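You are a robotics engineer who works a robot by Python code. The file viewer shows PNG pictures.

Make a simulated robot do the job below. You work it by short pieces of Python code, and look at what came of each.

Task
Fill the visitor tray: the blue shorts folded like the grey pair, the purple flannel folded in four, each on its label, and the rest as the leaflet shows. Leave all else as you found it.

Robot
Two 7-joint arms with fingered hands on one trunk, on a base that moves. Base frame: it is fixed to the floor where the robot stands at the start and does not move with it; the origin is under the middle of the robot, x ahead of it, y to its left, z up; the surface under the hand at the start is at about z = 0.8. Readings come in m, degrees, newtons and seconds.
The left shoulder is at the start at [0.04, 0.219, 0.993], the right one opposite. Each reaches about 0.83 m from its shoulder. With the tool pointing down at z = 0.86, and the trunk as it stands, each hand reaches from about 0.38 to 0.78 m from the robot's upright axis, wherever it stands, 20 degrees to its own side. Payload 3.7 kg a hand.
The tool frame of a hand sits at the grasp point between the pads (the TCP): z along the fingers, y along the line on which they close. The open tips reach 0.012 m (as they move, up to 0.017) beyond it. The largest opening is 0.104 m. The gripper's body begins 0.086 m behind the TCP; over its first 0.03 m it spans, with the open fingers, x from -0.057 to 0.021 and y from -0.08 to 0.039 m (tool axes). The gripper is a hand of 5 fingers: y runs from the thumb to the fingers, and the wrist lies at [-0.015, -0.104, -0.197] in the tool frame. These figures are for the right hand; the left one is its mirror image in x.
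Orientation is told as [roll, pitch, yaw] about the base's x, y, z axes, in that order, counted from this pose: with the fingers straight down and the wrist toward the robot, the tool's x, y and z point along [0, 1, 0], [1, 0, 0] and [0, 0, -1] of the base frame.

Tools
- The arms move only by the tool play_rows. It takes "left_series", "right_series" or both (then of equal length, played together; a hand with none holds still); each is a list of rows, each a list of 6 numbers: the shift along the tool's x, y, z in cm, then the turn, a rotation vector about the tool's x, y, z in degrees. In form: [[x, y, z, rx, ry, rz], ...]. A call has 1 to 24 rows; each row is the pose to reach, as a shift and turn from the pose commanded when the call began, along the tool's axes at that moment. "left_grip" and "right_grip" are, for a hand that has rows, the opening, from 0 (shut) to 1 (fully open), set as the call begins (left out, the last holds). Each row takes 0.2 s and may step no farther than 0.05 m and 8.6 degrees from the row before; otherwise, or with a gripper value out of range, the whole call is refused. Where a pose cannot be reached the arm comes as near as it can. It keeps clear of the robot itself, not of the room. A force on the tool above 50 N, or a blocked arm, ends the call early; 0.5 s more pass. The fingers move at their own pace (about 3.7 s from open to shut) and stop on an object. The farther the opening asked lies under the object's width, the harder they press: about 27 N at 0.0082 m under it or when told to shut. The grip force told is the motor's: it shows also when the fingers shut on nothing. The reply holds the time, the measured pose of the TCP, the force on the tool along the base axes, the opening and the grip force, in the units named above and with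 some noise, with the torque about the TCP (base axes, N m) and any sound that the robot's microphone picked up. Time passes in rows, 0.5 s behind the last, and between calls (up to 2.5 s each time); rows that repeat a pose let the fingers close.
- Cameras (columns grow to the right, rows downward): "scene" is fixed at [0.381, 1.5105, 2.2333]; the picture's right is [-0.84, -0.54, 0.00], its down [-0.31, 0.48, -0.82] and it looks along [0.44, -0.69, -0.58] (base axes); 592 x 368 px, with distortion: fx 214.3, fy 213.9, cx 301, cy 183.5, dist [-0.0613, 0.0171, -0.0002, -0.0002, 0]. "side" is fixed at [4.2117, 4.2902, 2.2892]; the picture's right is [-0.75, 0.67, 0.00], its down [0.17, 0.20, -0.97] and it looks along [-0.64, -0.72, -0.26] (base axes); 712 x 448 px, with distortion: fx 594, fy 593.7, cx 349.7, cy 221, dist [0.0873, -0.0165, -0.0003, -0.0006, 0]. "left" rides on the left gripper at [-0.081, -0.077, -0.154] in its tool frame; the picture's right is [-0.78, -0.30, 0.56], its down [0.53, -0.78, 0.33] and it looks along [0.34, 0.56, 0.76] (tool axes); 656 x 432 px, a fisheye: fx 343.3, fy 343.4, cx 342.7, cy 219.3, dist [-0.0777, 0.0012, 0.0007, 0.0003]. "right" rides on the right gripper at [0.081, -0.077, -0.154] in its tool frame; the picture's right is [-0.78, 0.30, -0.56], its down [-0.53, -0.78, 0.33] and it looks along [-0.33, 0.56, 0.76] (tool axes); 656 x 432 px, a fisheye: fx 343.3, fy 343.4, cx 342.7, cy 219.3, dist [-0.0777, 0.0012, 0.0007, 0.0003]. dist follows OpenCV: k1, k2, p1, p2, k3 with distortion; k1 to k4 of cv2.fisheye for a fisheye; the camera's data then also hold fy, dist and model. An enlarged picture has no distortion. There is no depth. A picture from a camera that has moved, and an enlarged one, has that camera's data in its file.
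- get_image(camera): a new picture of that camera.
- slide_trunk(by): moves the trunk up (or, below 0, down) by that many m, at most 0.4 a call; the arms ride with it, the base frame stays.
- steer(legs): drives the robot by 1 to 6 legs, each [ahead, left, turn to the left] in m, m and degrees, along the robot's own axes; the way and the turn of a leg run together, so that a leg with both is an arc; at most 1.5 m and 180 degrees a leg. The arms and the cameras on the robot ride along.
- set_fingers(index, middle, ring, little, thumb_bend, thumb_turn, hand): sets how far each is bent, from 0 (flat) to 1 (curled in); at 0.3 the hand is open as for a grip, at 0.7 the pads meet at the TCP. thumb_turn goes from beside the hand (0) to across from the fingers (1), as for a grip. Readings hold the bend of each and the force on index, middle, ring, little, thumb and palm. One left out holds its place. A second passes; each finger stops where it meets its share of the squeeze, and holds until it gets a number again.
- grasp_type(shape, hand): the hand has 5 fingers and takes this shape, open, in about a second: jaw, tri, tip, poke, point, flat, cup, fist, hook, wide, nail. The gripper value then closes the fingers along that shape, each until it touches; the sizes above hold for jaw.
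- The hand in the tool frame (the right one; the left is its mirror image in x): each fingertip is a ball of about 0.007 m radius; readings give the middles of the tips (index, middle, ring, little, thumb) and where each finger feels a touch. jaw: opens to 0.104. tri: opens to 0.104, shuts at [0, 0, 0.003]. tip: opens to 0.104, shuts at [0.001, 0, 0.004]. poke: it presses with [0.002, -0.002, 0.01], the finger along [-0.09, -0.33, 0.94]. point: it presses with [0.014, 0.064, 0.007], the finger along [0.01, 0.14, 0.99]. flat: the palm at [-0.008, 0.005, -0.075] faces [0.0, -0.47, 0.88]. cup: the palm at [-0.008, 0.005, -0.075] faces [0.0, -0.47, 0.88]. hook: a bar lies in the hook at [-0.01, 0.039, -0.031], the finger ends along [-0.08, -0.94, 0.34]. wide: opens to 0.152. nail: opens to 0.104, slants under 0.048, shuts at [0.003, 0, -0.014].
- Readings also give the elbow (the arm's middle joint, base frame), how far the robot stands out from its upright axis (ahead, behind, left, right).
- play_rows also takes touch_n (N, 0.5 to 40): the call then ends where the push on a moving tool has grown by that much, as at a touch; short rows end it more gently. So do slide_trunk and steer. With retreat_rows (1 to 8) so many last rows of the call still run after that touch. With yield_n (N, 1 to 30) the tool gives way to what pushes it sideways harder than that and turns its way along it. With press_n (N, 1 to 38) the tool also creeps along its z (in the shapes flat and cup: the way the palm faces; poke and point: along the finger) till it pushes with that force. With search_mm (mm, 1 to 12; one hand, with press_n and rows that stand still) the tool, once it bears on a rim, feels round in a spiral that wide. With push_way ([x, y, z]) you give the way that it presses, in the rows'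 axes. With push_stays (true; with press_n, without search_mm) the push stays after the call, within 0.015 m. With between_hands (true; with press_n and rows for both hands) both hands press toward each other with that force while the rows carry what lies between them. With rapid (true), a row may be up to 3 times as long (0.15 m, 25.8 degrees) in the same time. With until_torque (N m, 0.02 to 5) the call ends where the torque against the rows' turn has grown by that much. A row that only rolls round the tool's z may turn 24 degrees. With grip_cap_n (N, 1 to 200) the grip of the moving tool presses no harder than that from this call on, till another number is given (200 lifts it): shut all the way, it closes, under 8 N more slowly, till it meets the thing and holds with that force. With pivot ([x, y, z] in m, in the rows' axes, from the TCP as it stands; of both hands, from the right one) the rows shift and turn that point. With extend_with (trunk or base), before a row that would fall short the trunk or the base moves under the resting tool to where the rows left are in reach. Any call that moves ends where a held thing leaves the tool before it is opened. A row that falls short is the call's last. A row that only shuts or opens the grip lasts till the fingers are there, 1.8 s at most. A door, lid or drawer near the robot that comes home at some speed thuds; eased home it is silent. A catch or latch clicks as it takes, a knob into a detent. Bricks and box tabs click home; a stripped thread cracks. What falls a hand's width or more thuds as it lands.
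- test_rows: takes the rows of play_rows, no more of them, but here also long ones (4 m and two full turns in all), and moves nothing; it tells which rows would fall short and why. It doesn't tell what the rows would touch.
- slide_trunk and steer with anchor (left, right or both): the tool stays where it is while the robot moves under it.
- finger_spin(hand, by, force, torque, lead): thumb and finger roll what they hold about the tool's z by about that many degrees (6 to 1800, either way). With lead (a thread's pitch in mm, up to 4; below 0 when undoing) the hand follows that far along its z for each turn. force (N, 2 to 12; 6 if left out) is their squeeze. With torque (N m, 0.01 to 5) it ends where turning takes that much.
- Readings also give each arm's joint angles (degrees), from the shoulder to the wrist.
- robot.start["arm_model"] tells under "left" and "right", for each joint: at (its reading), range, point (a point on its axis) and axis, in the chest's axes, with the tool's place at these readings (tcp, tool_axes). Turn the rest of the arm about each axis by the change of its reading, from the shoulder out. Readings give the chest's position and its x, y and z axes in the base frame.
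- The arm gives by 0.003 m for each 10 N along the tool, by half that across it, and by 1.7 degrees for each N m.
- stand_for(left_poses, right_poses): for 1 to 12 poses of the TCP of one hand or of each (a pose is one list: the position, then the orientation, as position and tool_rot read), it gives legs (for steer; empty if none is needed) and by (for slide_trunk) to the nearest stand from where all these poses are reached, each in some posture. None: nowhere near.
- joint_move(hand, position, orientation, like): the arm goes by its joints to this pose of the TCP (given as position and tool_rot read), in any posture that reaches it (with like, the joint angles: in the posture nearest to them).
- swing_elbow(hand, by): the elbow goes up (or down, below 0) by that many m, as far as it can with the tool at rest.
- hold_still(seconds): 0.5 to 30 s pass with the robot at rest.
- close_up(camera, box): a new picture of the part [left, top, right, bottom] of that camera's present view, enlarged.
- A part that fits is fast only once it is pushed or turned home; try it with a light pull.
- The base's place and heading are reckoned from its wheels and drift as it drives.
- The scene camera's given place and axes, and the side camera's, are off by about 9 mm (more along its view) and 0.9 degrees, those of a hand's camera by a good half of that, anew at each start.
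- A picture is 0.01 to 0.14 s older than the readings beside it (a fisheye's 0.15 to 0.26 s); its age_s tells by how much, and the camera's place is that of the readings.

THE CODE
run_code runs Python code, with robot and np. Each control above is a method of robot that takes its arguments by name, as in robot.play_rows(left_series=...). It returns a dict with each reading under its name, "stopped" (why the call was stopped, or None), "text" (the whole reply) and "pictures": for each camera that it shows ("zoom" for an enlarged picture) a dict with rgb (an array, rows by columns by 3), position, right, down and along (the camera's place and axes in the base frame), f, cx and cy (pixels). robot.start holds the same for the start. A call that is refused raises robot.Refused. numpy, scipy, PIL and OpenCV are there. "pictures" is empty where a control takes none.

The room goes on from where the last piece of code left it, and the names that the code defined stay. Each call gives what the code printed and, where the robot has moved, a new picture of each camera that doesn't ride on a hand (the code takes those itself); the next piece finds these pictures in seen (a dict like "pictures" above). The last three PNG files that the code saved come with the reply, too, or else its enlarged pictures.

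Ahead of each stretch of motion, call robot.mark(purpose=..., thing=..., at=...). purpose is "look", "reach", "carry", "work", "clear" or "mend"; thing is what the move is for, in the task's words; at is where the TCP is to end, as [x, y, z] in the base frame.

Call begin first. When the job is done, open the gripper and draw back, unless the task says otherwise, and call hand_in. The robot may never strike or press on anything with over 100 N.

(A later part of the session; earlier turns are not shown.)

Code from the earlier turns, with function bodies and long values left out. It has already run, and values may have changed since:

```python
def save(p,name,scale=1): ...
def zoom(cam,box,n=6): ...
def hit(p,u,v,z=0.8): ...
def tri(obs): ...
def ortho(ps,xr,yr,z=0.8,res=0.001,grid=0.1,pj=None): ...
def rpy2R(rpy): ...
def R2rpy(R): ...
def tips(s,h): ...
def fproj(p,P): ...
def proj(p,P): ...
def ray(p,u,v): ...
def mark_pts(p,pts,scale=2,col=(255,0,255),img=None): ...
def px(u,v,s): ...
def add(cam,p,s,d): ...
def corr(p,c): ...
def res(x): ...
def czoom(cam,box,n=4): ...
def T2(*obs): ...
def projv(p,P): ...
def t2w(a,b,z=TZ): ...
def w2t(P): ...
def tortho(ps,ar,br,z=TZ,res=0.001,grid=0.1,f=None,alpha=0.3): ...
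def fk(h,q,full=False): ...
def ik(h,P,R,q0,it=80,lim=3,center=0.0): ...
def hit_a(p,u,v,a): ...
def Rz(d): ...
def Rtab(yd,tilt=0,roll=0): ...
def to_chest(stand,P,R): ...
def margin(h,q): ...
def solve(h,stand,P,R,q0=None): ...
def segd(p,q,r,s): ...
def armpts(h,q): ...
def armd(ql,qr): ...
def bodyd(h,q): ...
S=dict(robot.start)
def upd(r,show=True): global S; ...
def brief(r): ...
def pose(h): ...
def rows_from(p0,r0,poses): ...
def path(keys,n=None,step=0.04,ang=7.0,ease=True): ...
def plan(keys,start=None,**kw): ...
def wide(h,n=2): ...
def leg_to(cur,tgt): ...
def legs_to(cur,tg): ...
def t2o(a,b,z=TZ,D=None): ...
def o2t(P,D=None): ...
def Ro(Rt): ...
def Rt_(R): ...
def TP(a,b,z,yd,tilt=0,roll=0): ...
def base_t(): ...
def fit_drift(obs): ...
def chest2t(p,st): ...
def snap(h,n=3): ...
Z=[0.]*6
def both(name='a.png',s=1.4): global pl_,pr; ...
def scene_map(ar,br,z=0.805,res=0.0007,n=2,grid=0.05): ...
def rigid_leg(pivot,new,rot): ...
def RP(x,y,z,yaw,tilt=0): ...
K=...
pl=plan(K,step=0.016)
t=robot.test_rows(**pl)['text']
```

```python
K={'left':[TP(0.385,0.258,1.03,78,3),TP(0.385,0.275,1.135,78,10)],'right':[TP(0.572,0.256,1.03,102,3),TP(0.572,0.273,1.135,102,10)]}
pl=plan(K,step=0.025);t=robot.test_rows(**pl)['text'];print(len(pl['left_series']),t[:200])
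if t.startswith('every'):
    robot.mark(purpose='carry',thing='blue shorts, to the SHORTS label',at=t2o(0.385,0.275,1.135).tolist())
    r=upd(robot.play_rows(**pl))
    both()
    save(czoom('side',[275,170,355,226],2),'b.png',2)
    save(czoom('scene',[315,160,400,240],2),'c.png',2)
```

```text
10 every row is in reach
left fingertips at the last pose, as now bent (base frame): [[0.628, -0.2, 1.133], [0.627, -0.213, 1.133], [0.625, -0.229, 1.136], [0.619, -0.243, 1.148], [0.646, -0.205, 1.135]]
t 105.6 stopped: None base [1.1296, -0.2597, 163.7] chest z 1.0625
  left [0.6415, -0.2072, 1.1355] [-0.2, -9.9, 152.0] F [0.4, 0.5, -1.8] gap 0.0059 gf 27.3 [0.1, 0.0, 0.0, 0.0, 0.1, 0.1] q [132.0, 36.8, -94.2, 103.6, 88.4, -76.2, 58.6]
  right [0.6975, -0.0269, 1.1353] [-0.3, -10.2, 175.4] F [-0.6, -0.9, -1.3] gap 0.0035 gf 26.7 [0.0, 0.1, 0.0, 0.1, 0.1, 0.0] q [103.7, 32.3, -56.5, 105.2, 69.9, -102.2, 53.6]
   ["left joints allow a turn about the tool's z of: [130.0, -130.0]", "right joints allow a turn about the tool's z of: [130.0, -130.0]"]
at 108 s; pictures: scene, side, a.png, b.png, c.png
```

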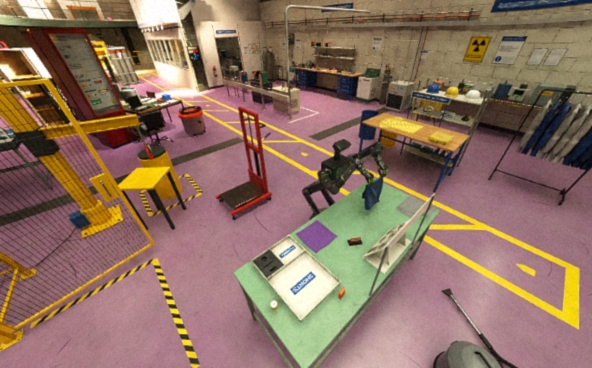

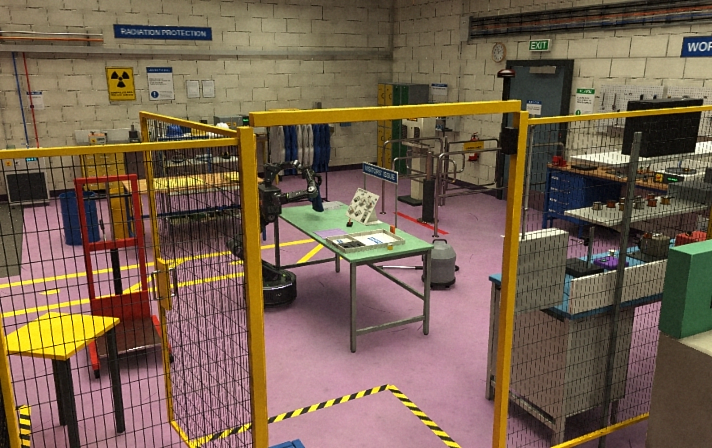

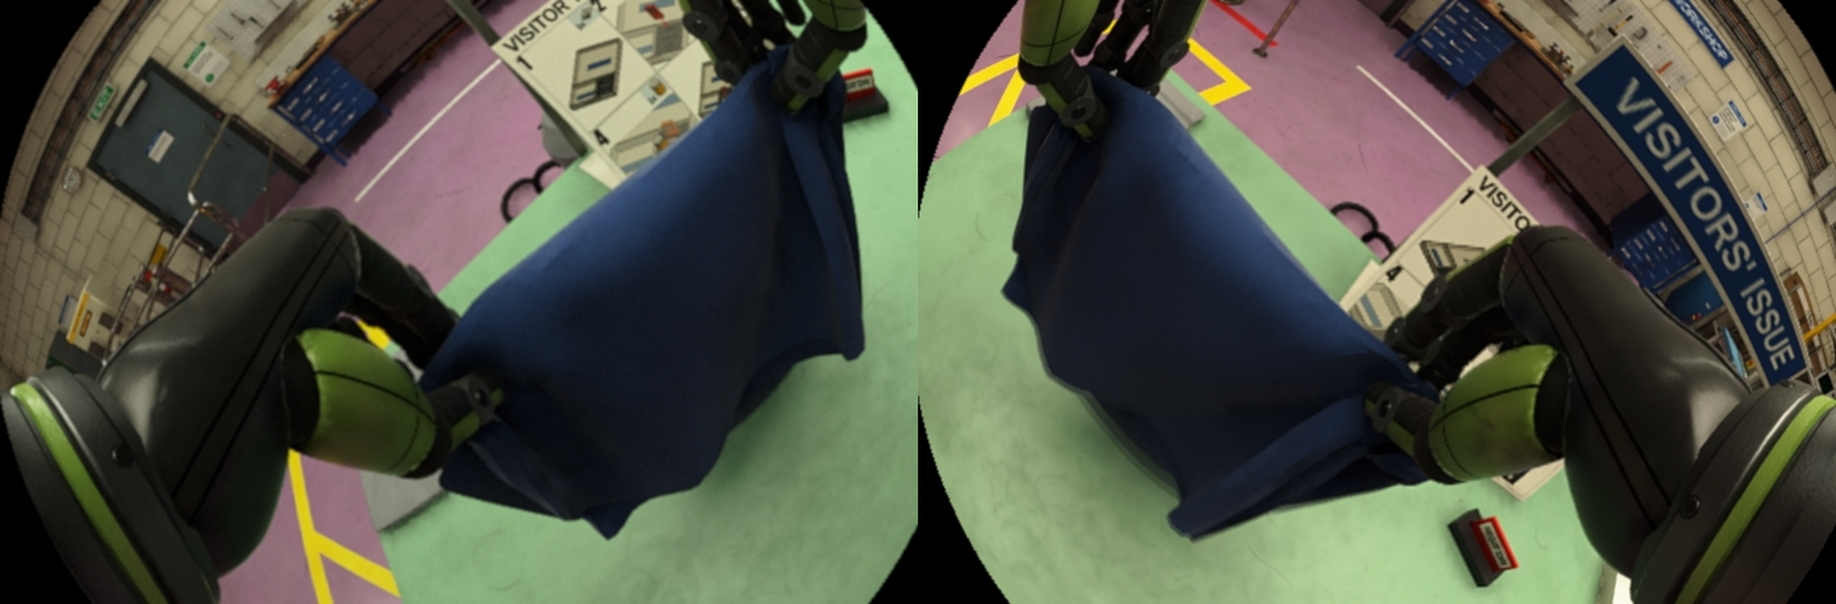

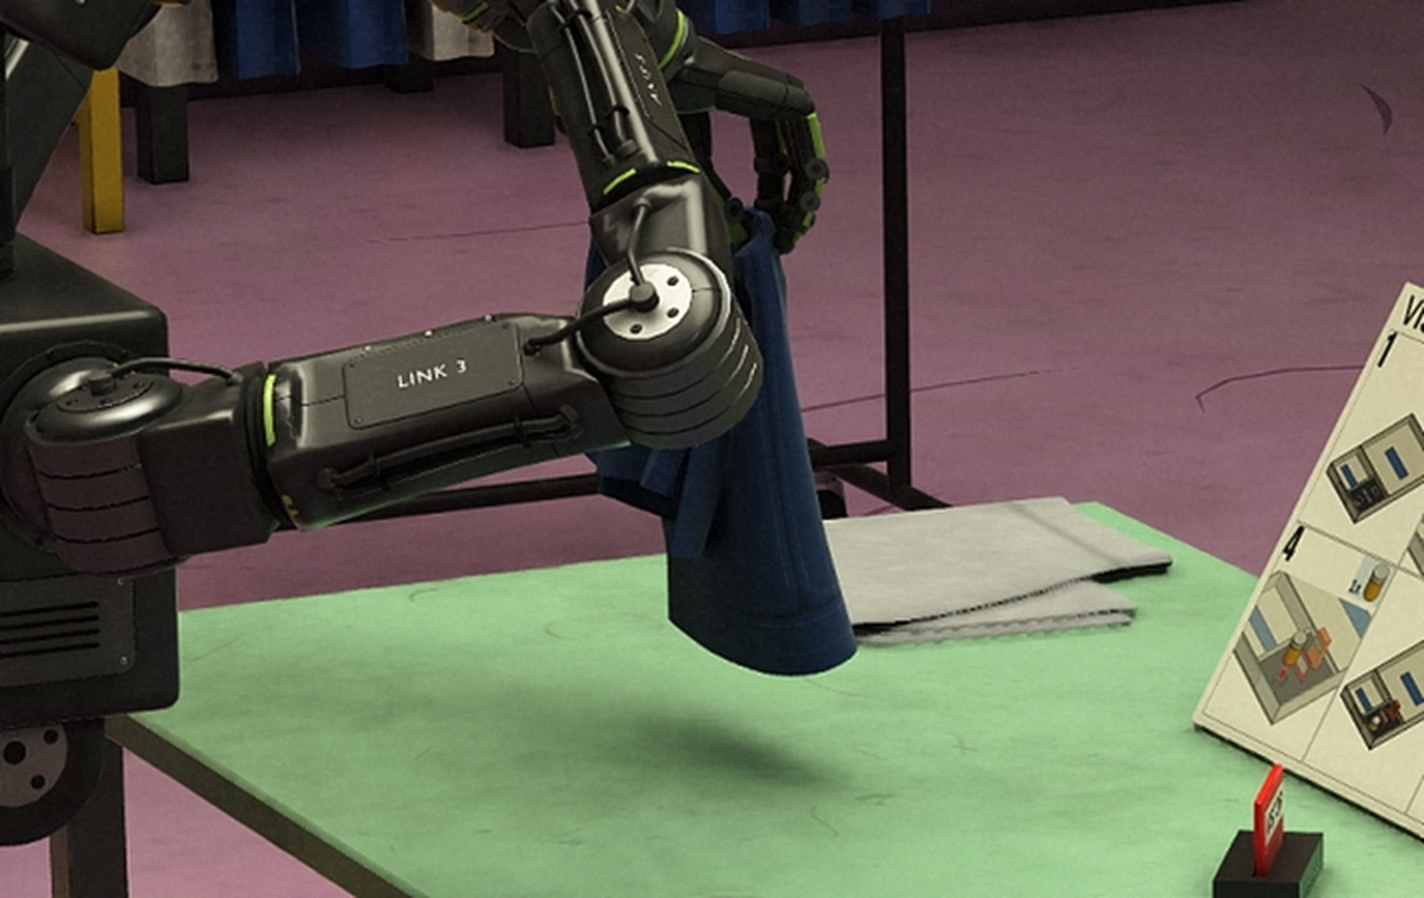

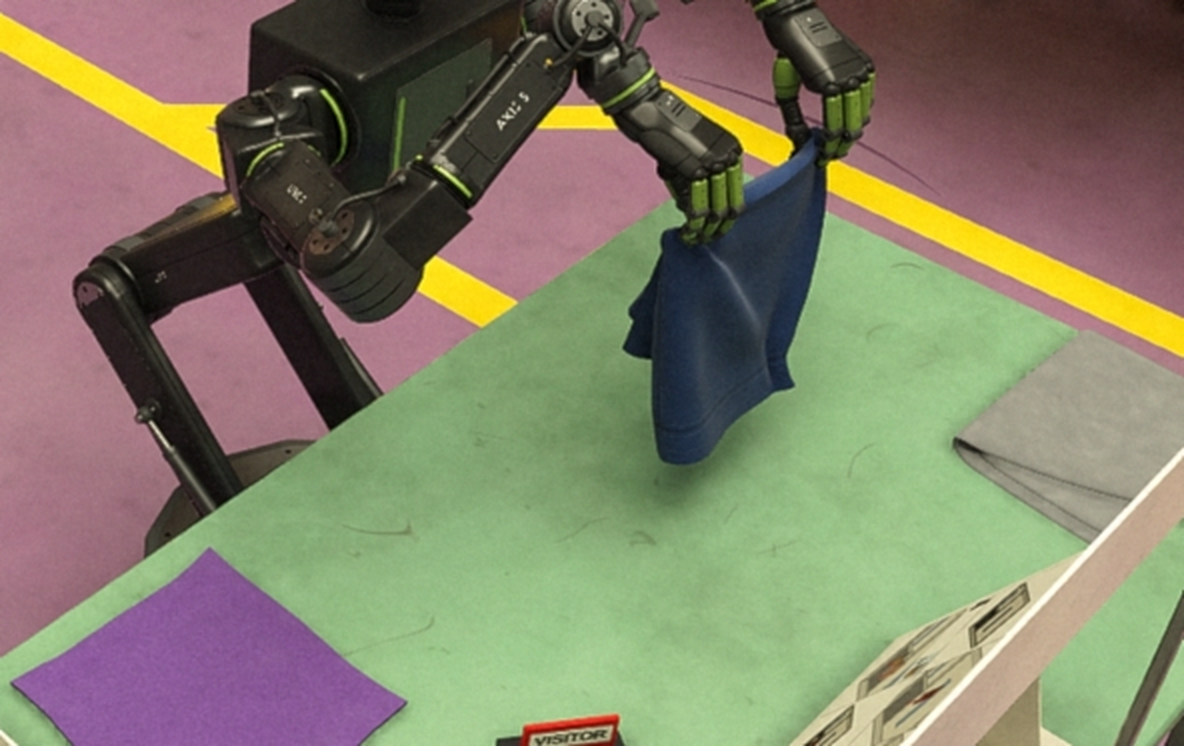

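```python
c=base_t();L=legs_to(c,[(c[0]+1.008,-0.18,90)]);print(L)
robot.mark(purpose='carry',thing='blue shorts, to the SHORTS label',at=t2o(1.393,0.30,1.135).tolist())
r=upd(robot.steer(legs=L));print(o2t(pose('left')[0]),o2t(pose('right')[0]),base_t())
wl=wide('left');wr=wide('right')
save(np.concatenate([tortho([wl],[1.15,1.85],[-0.05,0.8],z=0.803,res=0.0009,grid=0.05,f=t2o),tortho([wr],[1.15,1.85],[-0.05,0.8],z=0.803,res=0.0009,grid=0.05,f=t2o)],1),'a.png')
TT=np.concatenate([tips(S,'left'),tips(S,'right')])
zs=czoom('side',[320,180,420,260],2);zsc=czoom('scene',[225,205,365,325],2)
save(mark_pts(zs,TT,2),'b.png');save(mark_pts(zsc,TT,2.5),'c.png')
```

```text
[[0.0266047276127579, -1.0080395588234314, -0.1644276927380588]]
t 113.4 stopped: None base [1.3875, 0.7128, 163.7] chest z 1.0627
  left [0.8956, 0.7601, 1.1352] [-0.2, -9.9, 152.0] F [0.6, 0.7, -1.6] gap 0.0059 gf 27.2 [0.0, 0.0, 0.0, 0.1, 0.2, 0.0] q [132.0, 36.8, -94.2, 103.7, 88.4, -76.2, 58.7]
  right [0.9518, 0.9404, 1.1351] [-0.3, -10.2, 175.3] F [-0.3, -1.0, -1.5] gap 0.0035 gf 27.2 [0.0, 0.0, 0.0, 0.1, 0.1, 0.0] q [103.7, 32.3, -56.6, 105.3, 69.9, -102.2, 53.6]
[1.3832 0.3054 1.1352] [1.572  0.3026 1.1351] [ 1.4772 -0.1798 90.1644]
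at 115 s; pictures: scene, side, a.png, b.png, c.png
```

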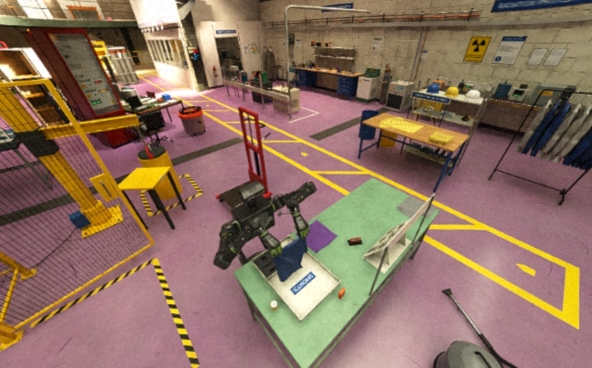

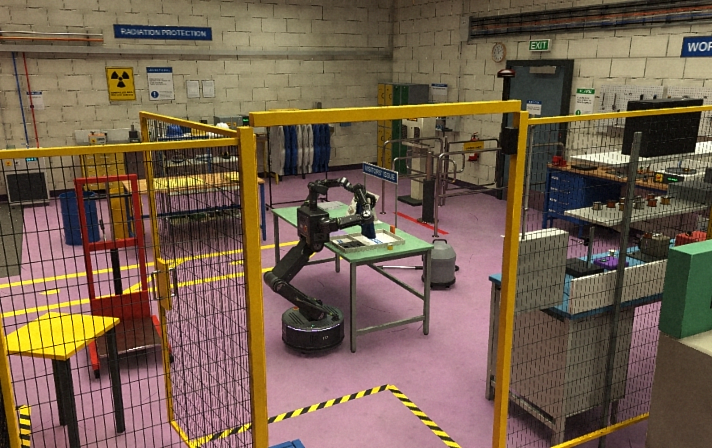

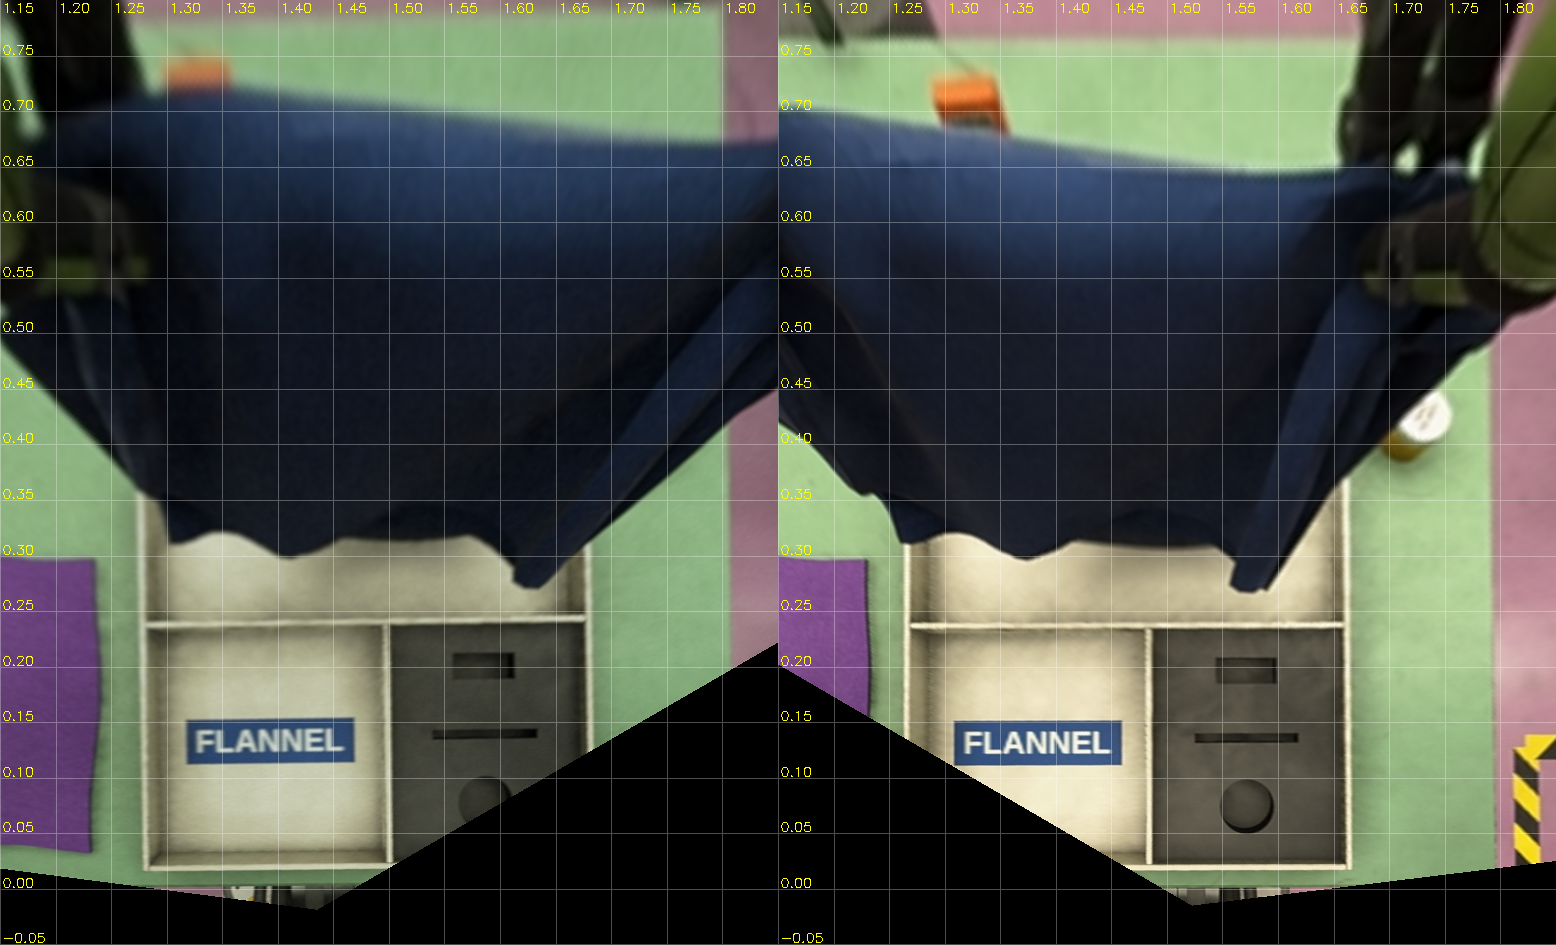

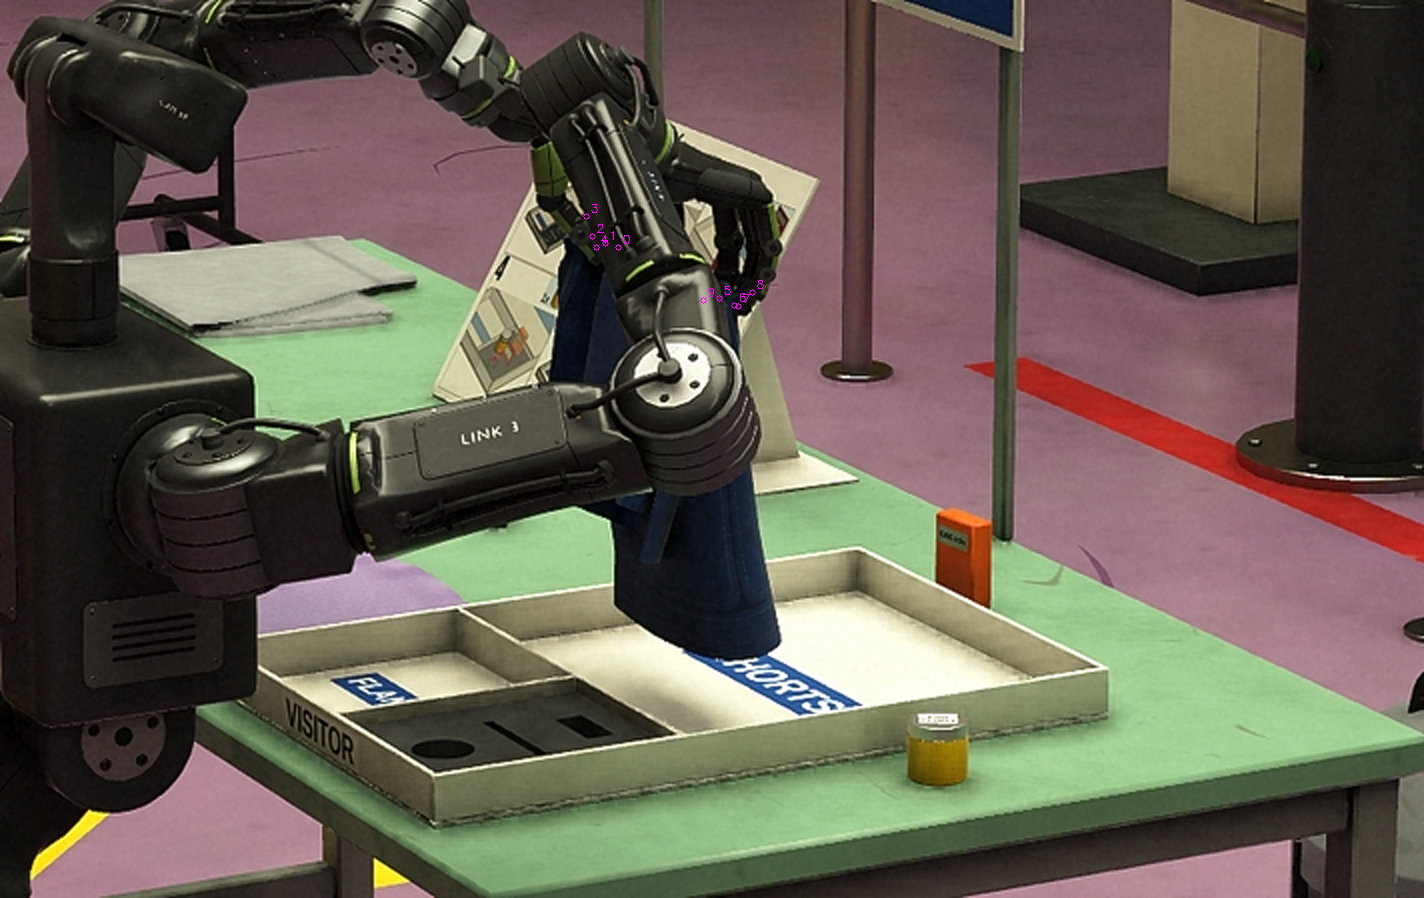

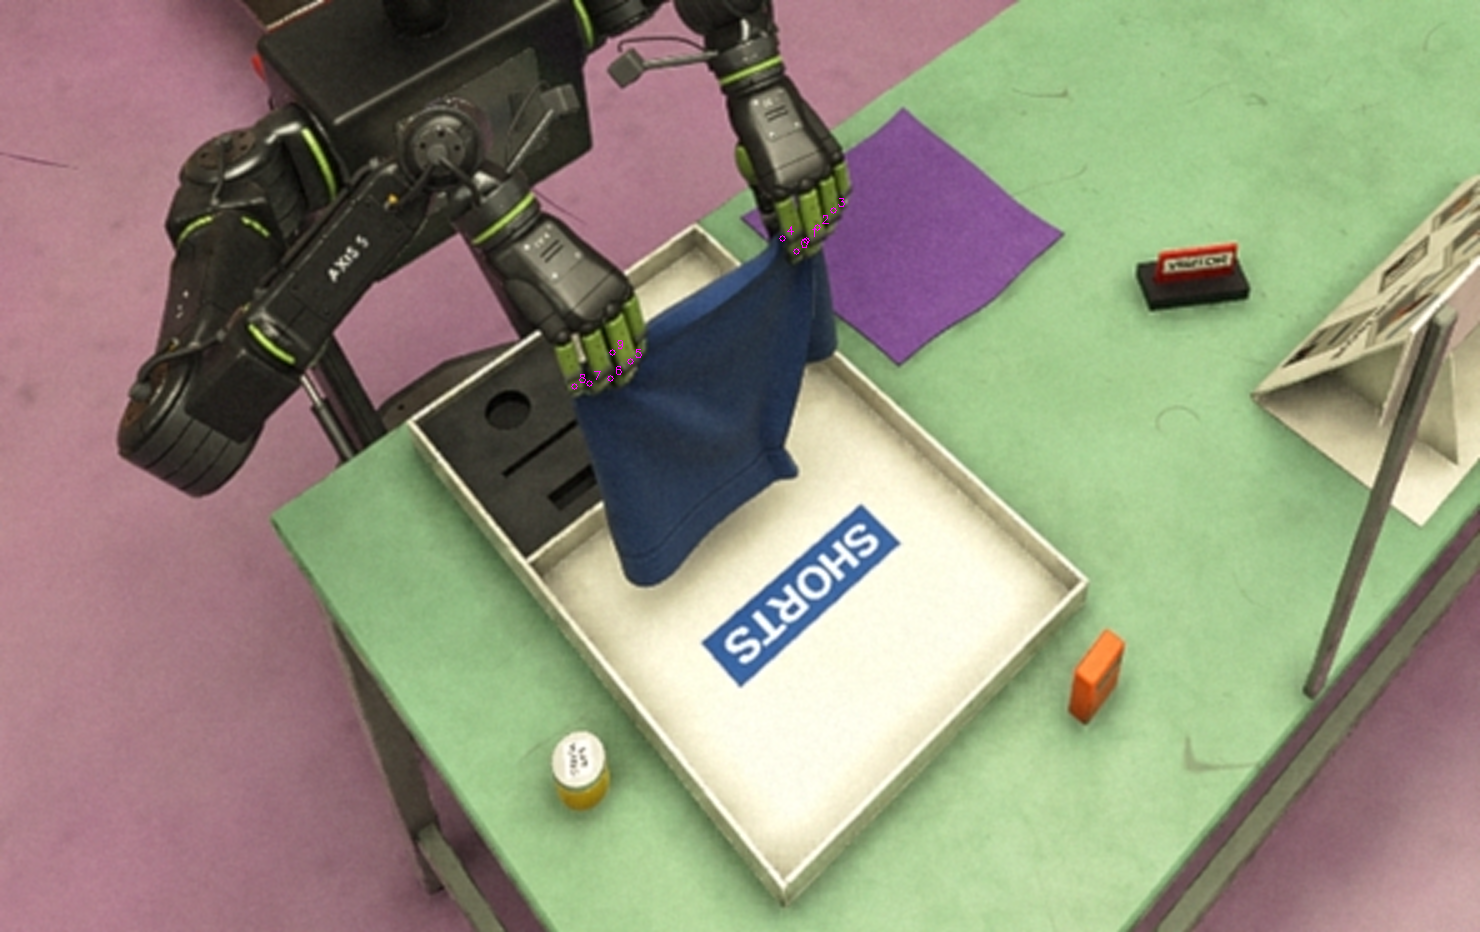

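```python
for n,(a,b) in dict(wR=((645,586),(765,655)),wL=((785,478),(617,605))).items():
    X,e=T2((zsc,*a,2.5),(zs,*b,2));print(n,w2t(X),e)
def op(P,ar,br,res): return lambda u,v:(ar[0]+u*res,br[1]-v*res)
f=op(None,[1.15,1.85],[-0.05,0.8],0.0009)
def otri(pa,ua_,pb,ub_,z=0.803):
    A=t2o(*ua_,z);B=t2o(*ub_,z);X,e=tri([(pa,*proj(pa,A)),(pb,*proj(pb,B))]);return o2t(X),e
print('hemR',otri(wl,f(528,586),wr,f(1248-778,590)))
print('hemM',otri(wl,f(291,557),wr,f(1027-778,559)))
print('hemL',otri(wl,f(171,543),wr,f(904-778,543)))
save(czoom('side',[345,195,395,250],2),'a.png',2)
```

```text
wR [1.5906 0.3328 0.8659] [0.002 0.002]
wL [1.4125 0.3182 0.8509] [0.0164 0.0164]
hemR (array([1.5464, 0.2344, 1.0091]), [np.float64(0.0016094789897538409), np.float64(0.001609478989753614)])
hemM (array([1.4246, 0.2569, 0.9778]), [np.float64(0.0010023704720892026), np.float64(0.0010023704720892237)])
hemL (array([1.3599, 0.2628, 0.9878]), [np.float64(0.0004403639840588652), np.float64(0.0004403639840588862)])
at 115 s; pictures: a.png
```

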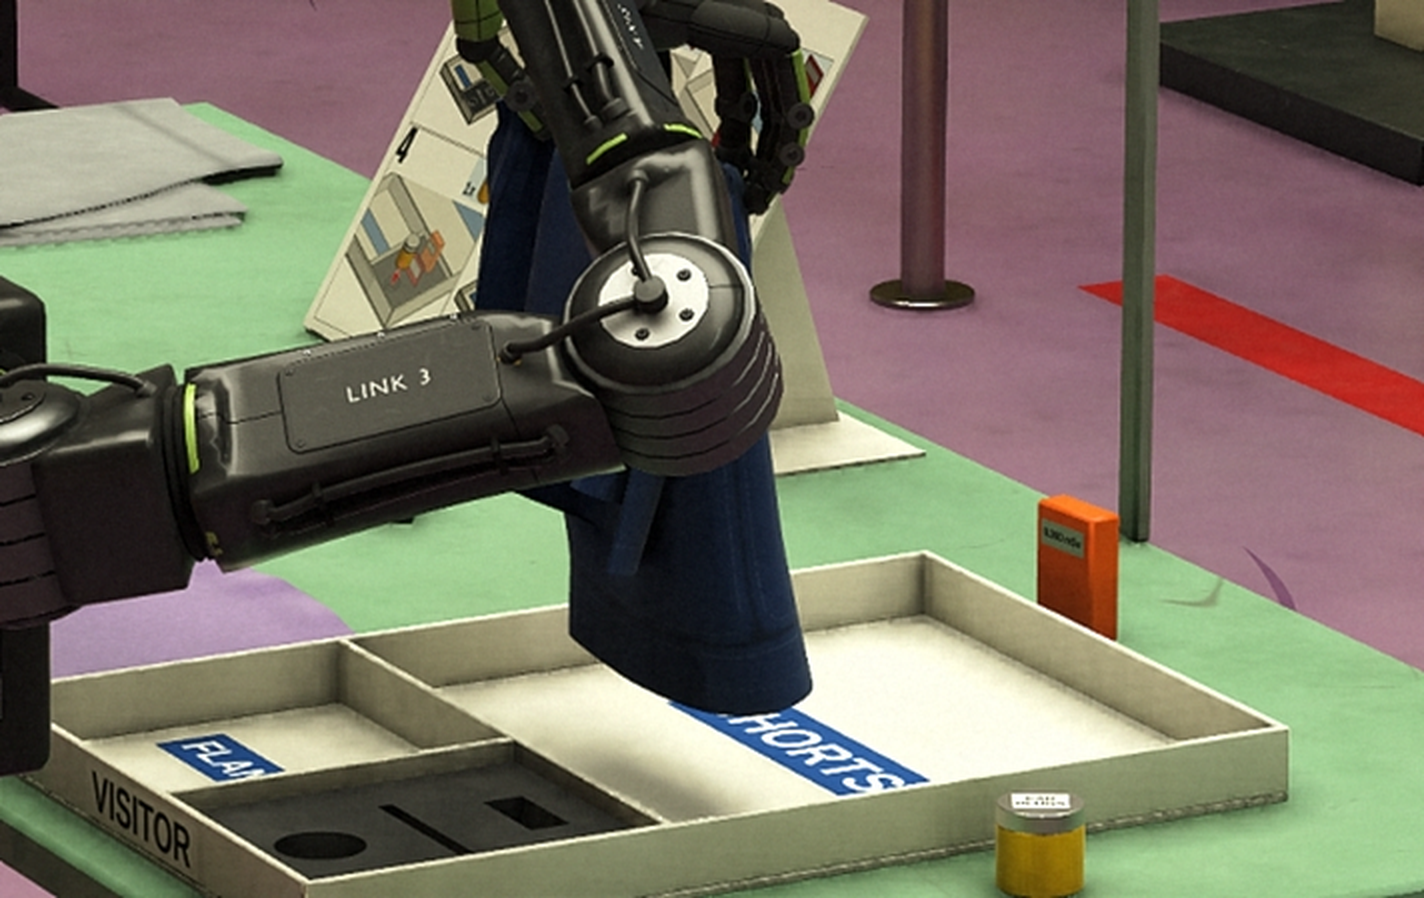

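```python
def two(bz,aL=1.395,aR=1.583): return {'left':[TP(aL,b+0.002,z,78,t) for b,z,t in bz],'right':[TP(aR,b,z,102,t) for b,z,t in bz]}
K=two([(0.48,1.135,20),(0.575,1.12,27),(0.572,1.08,29),(0.545,1.035,30),(0.525,1.005,30)])
pl=plan(K,step=0.028);t=robot.test_rows(**pl)['text'];print(len(pl['left_series']),t[:200])
if t.startswith('every'):
    robot.mark(purpose='carry',thing='blue shorts, to the SHORTS label',at=K['left'][-1][0].tolist())
    r=upd(robot.play_rows(**pl))
    both()
    save(czoom('side',[345,195,415,255],2),'b.png',2)
    save(czoom('scene',[250,230,370,330],2),'c.png',2)
```

```text
16 every row is in reach
left fingertips at the last pose, as now bent (base frame): [[0.674, 0.843, 1.008], [0.673, 0.83, 1.006], [0.671, 0.813, 1.007], [0.668, 0.798, 1.018], [0.691, 0.838, 1.004]]
rig
t 119.6 stopped: None base [1.3876, 0.713, 163.7] chest z 1.06
  left [0.6869, 0.8348, 1.0049] [-0.1, -29.7, 151.5] F [0.2, 0.1, -1.1] gap 0.0051 gf 27.1 [0.0, 0.0, 0.0, 0.1, 0.0, 0.0] q [105.6, 27.2, -102.5, 79.9, 46.7, -42.6, 66.9]
  right [0.7421, 1.0154, 1.0052] [-0.1, -29.7, 175.4] F [0.1, -0.2, -0.9] gap 0.0024 gf 27.1 [0.0, 0.0, 0.0, 0.0, 0.1, 0.1] q [82.3, 29.8, -65.0, 82.4, 37.5, -56.6, 43.6]
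   ["left joints allow a turn about the tool's z of: [20.0, -100.0]", "right joints allow a turn about the tool's z of: [110.0, -80.0]"]
at 121 s; pictures: scene, side, a.png, b.png, c.png
```

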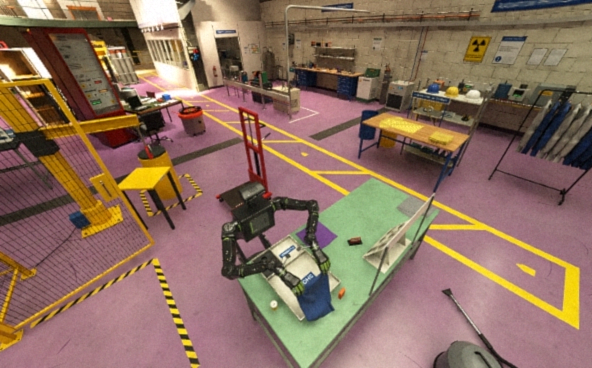

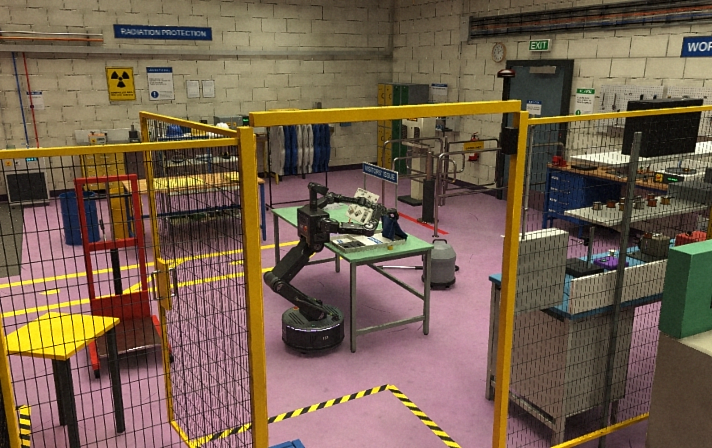

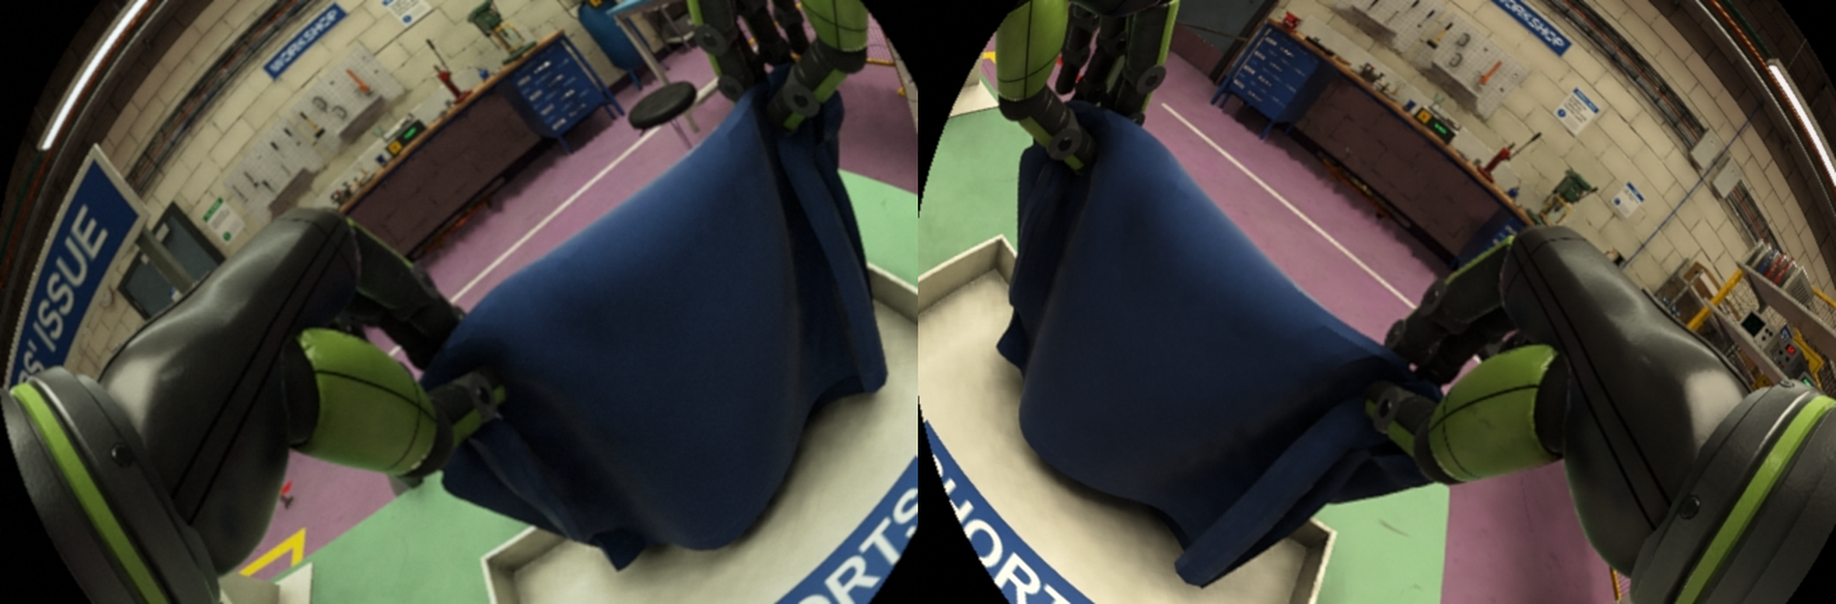

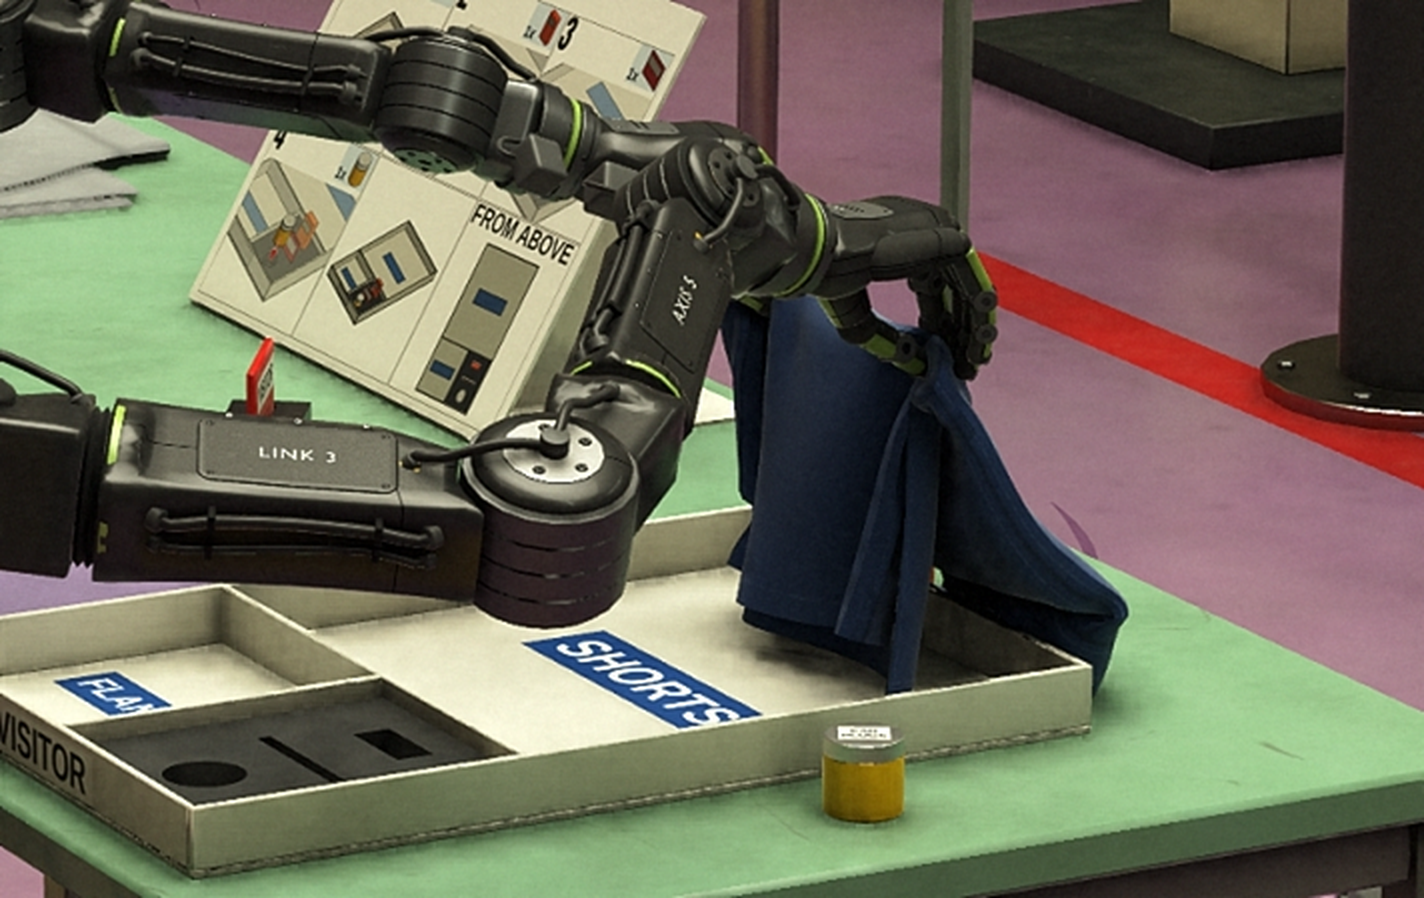

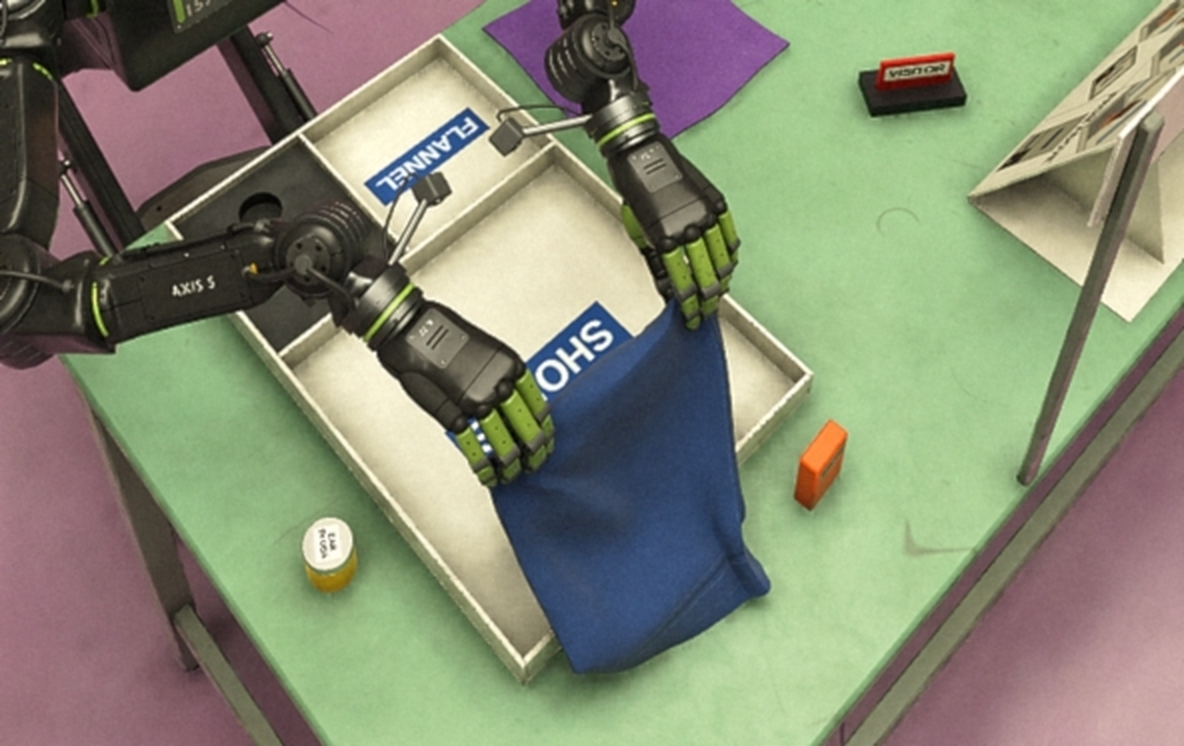

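```python
K=two([(0.505,0.985,30),(0.455,0.962,31),(0.39,0.925,32),(0.335,0.88,30),(0.305,0.855,27)])
pl=plan(K,step=0.02);t=robot.test_rows(**pl)['text'];print(len(pl['left_series']),t[:200])
if t.startswith('every'):
    robot.mark(purpose='carry',thing='blue shorts, to the SHORTS label',at=K['left'][-1][0].tolist())
    r=upd(robot.play_rows(**pl))
    both()
    save(czoom('side',[345,205,415,255],2),'b.png',2)
    save(czoom('scene',[250,240,350,325],2),'c.png',2)
```

```text
15 every row is in reach
left fingertips at the last pose, as now bent (base frame): [[0.884, 0.782, 0.856], [0.883, 0.769, 0.855], [0.882, 0.75, 0.855], [0.878, 0.735, 0.867], [0.901, 0.777, 0.853]]
rig
t 124.5 stopped: None base [1.3876, 0.713, 163.7] chest z 1.0616
  left [0.8975, 0.7724, 0.8539] [0.1, -27.2, 151.6] F [-0.3, 0.5, -0.5] gap 0.0049 gf 27.1 [0.1, 0.0, 0.1, 0.0, 0.1, 0.1] q [89.5, 41.5, -107.4, 130.2, 11.3, -73.7, 97.0]
  right [0.9525, 0.9516, 0.8542] [0.1, -27.0, 175.7] F [-0.7, 0.0, 0.1] gap 0.0019 gf 26.7 [0.1, 0.1, 0.0, 0.0, 0.0, 0.0] q [54.9, 47.9, -69.1, 132.4, 9.7, -73.9, 69.6]
   ["left joints allow a turn about the tool's z of: [350.0, -80.0]", "right joints allow a turn about the tool's z of: [50.0, -280.0]"]
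at 125 s; pictures: scene, side, a.png, b.png, c.png
```

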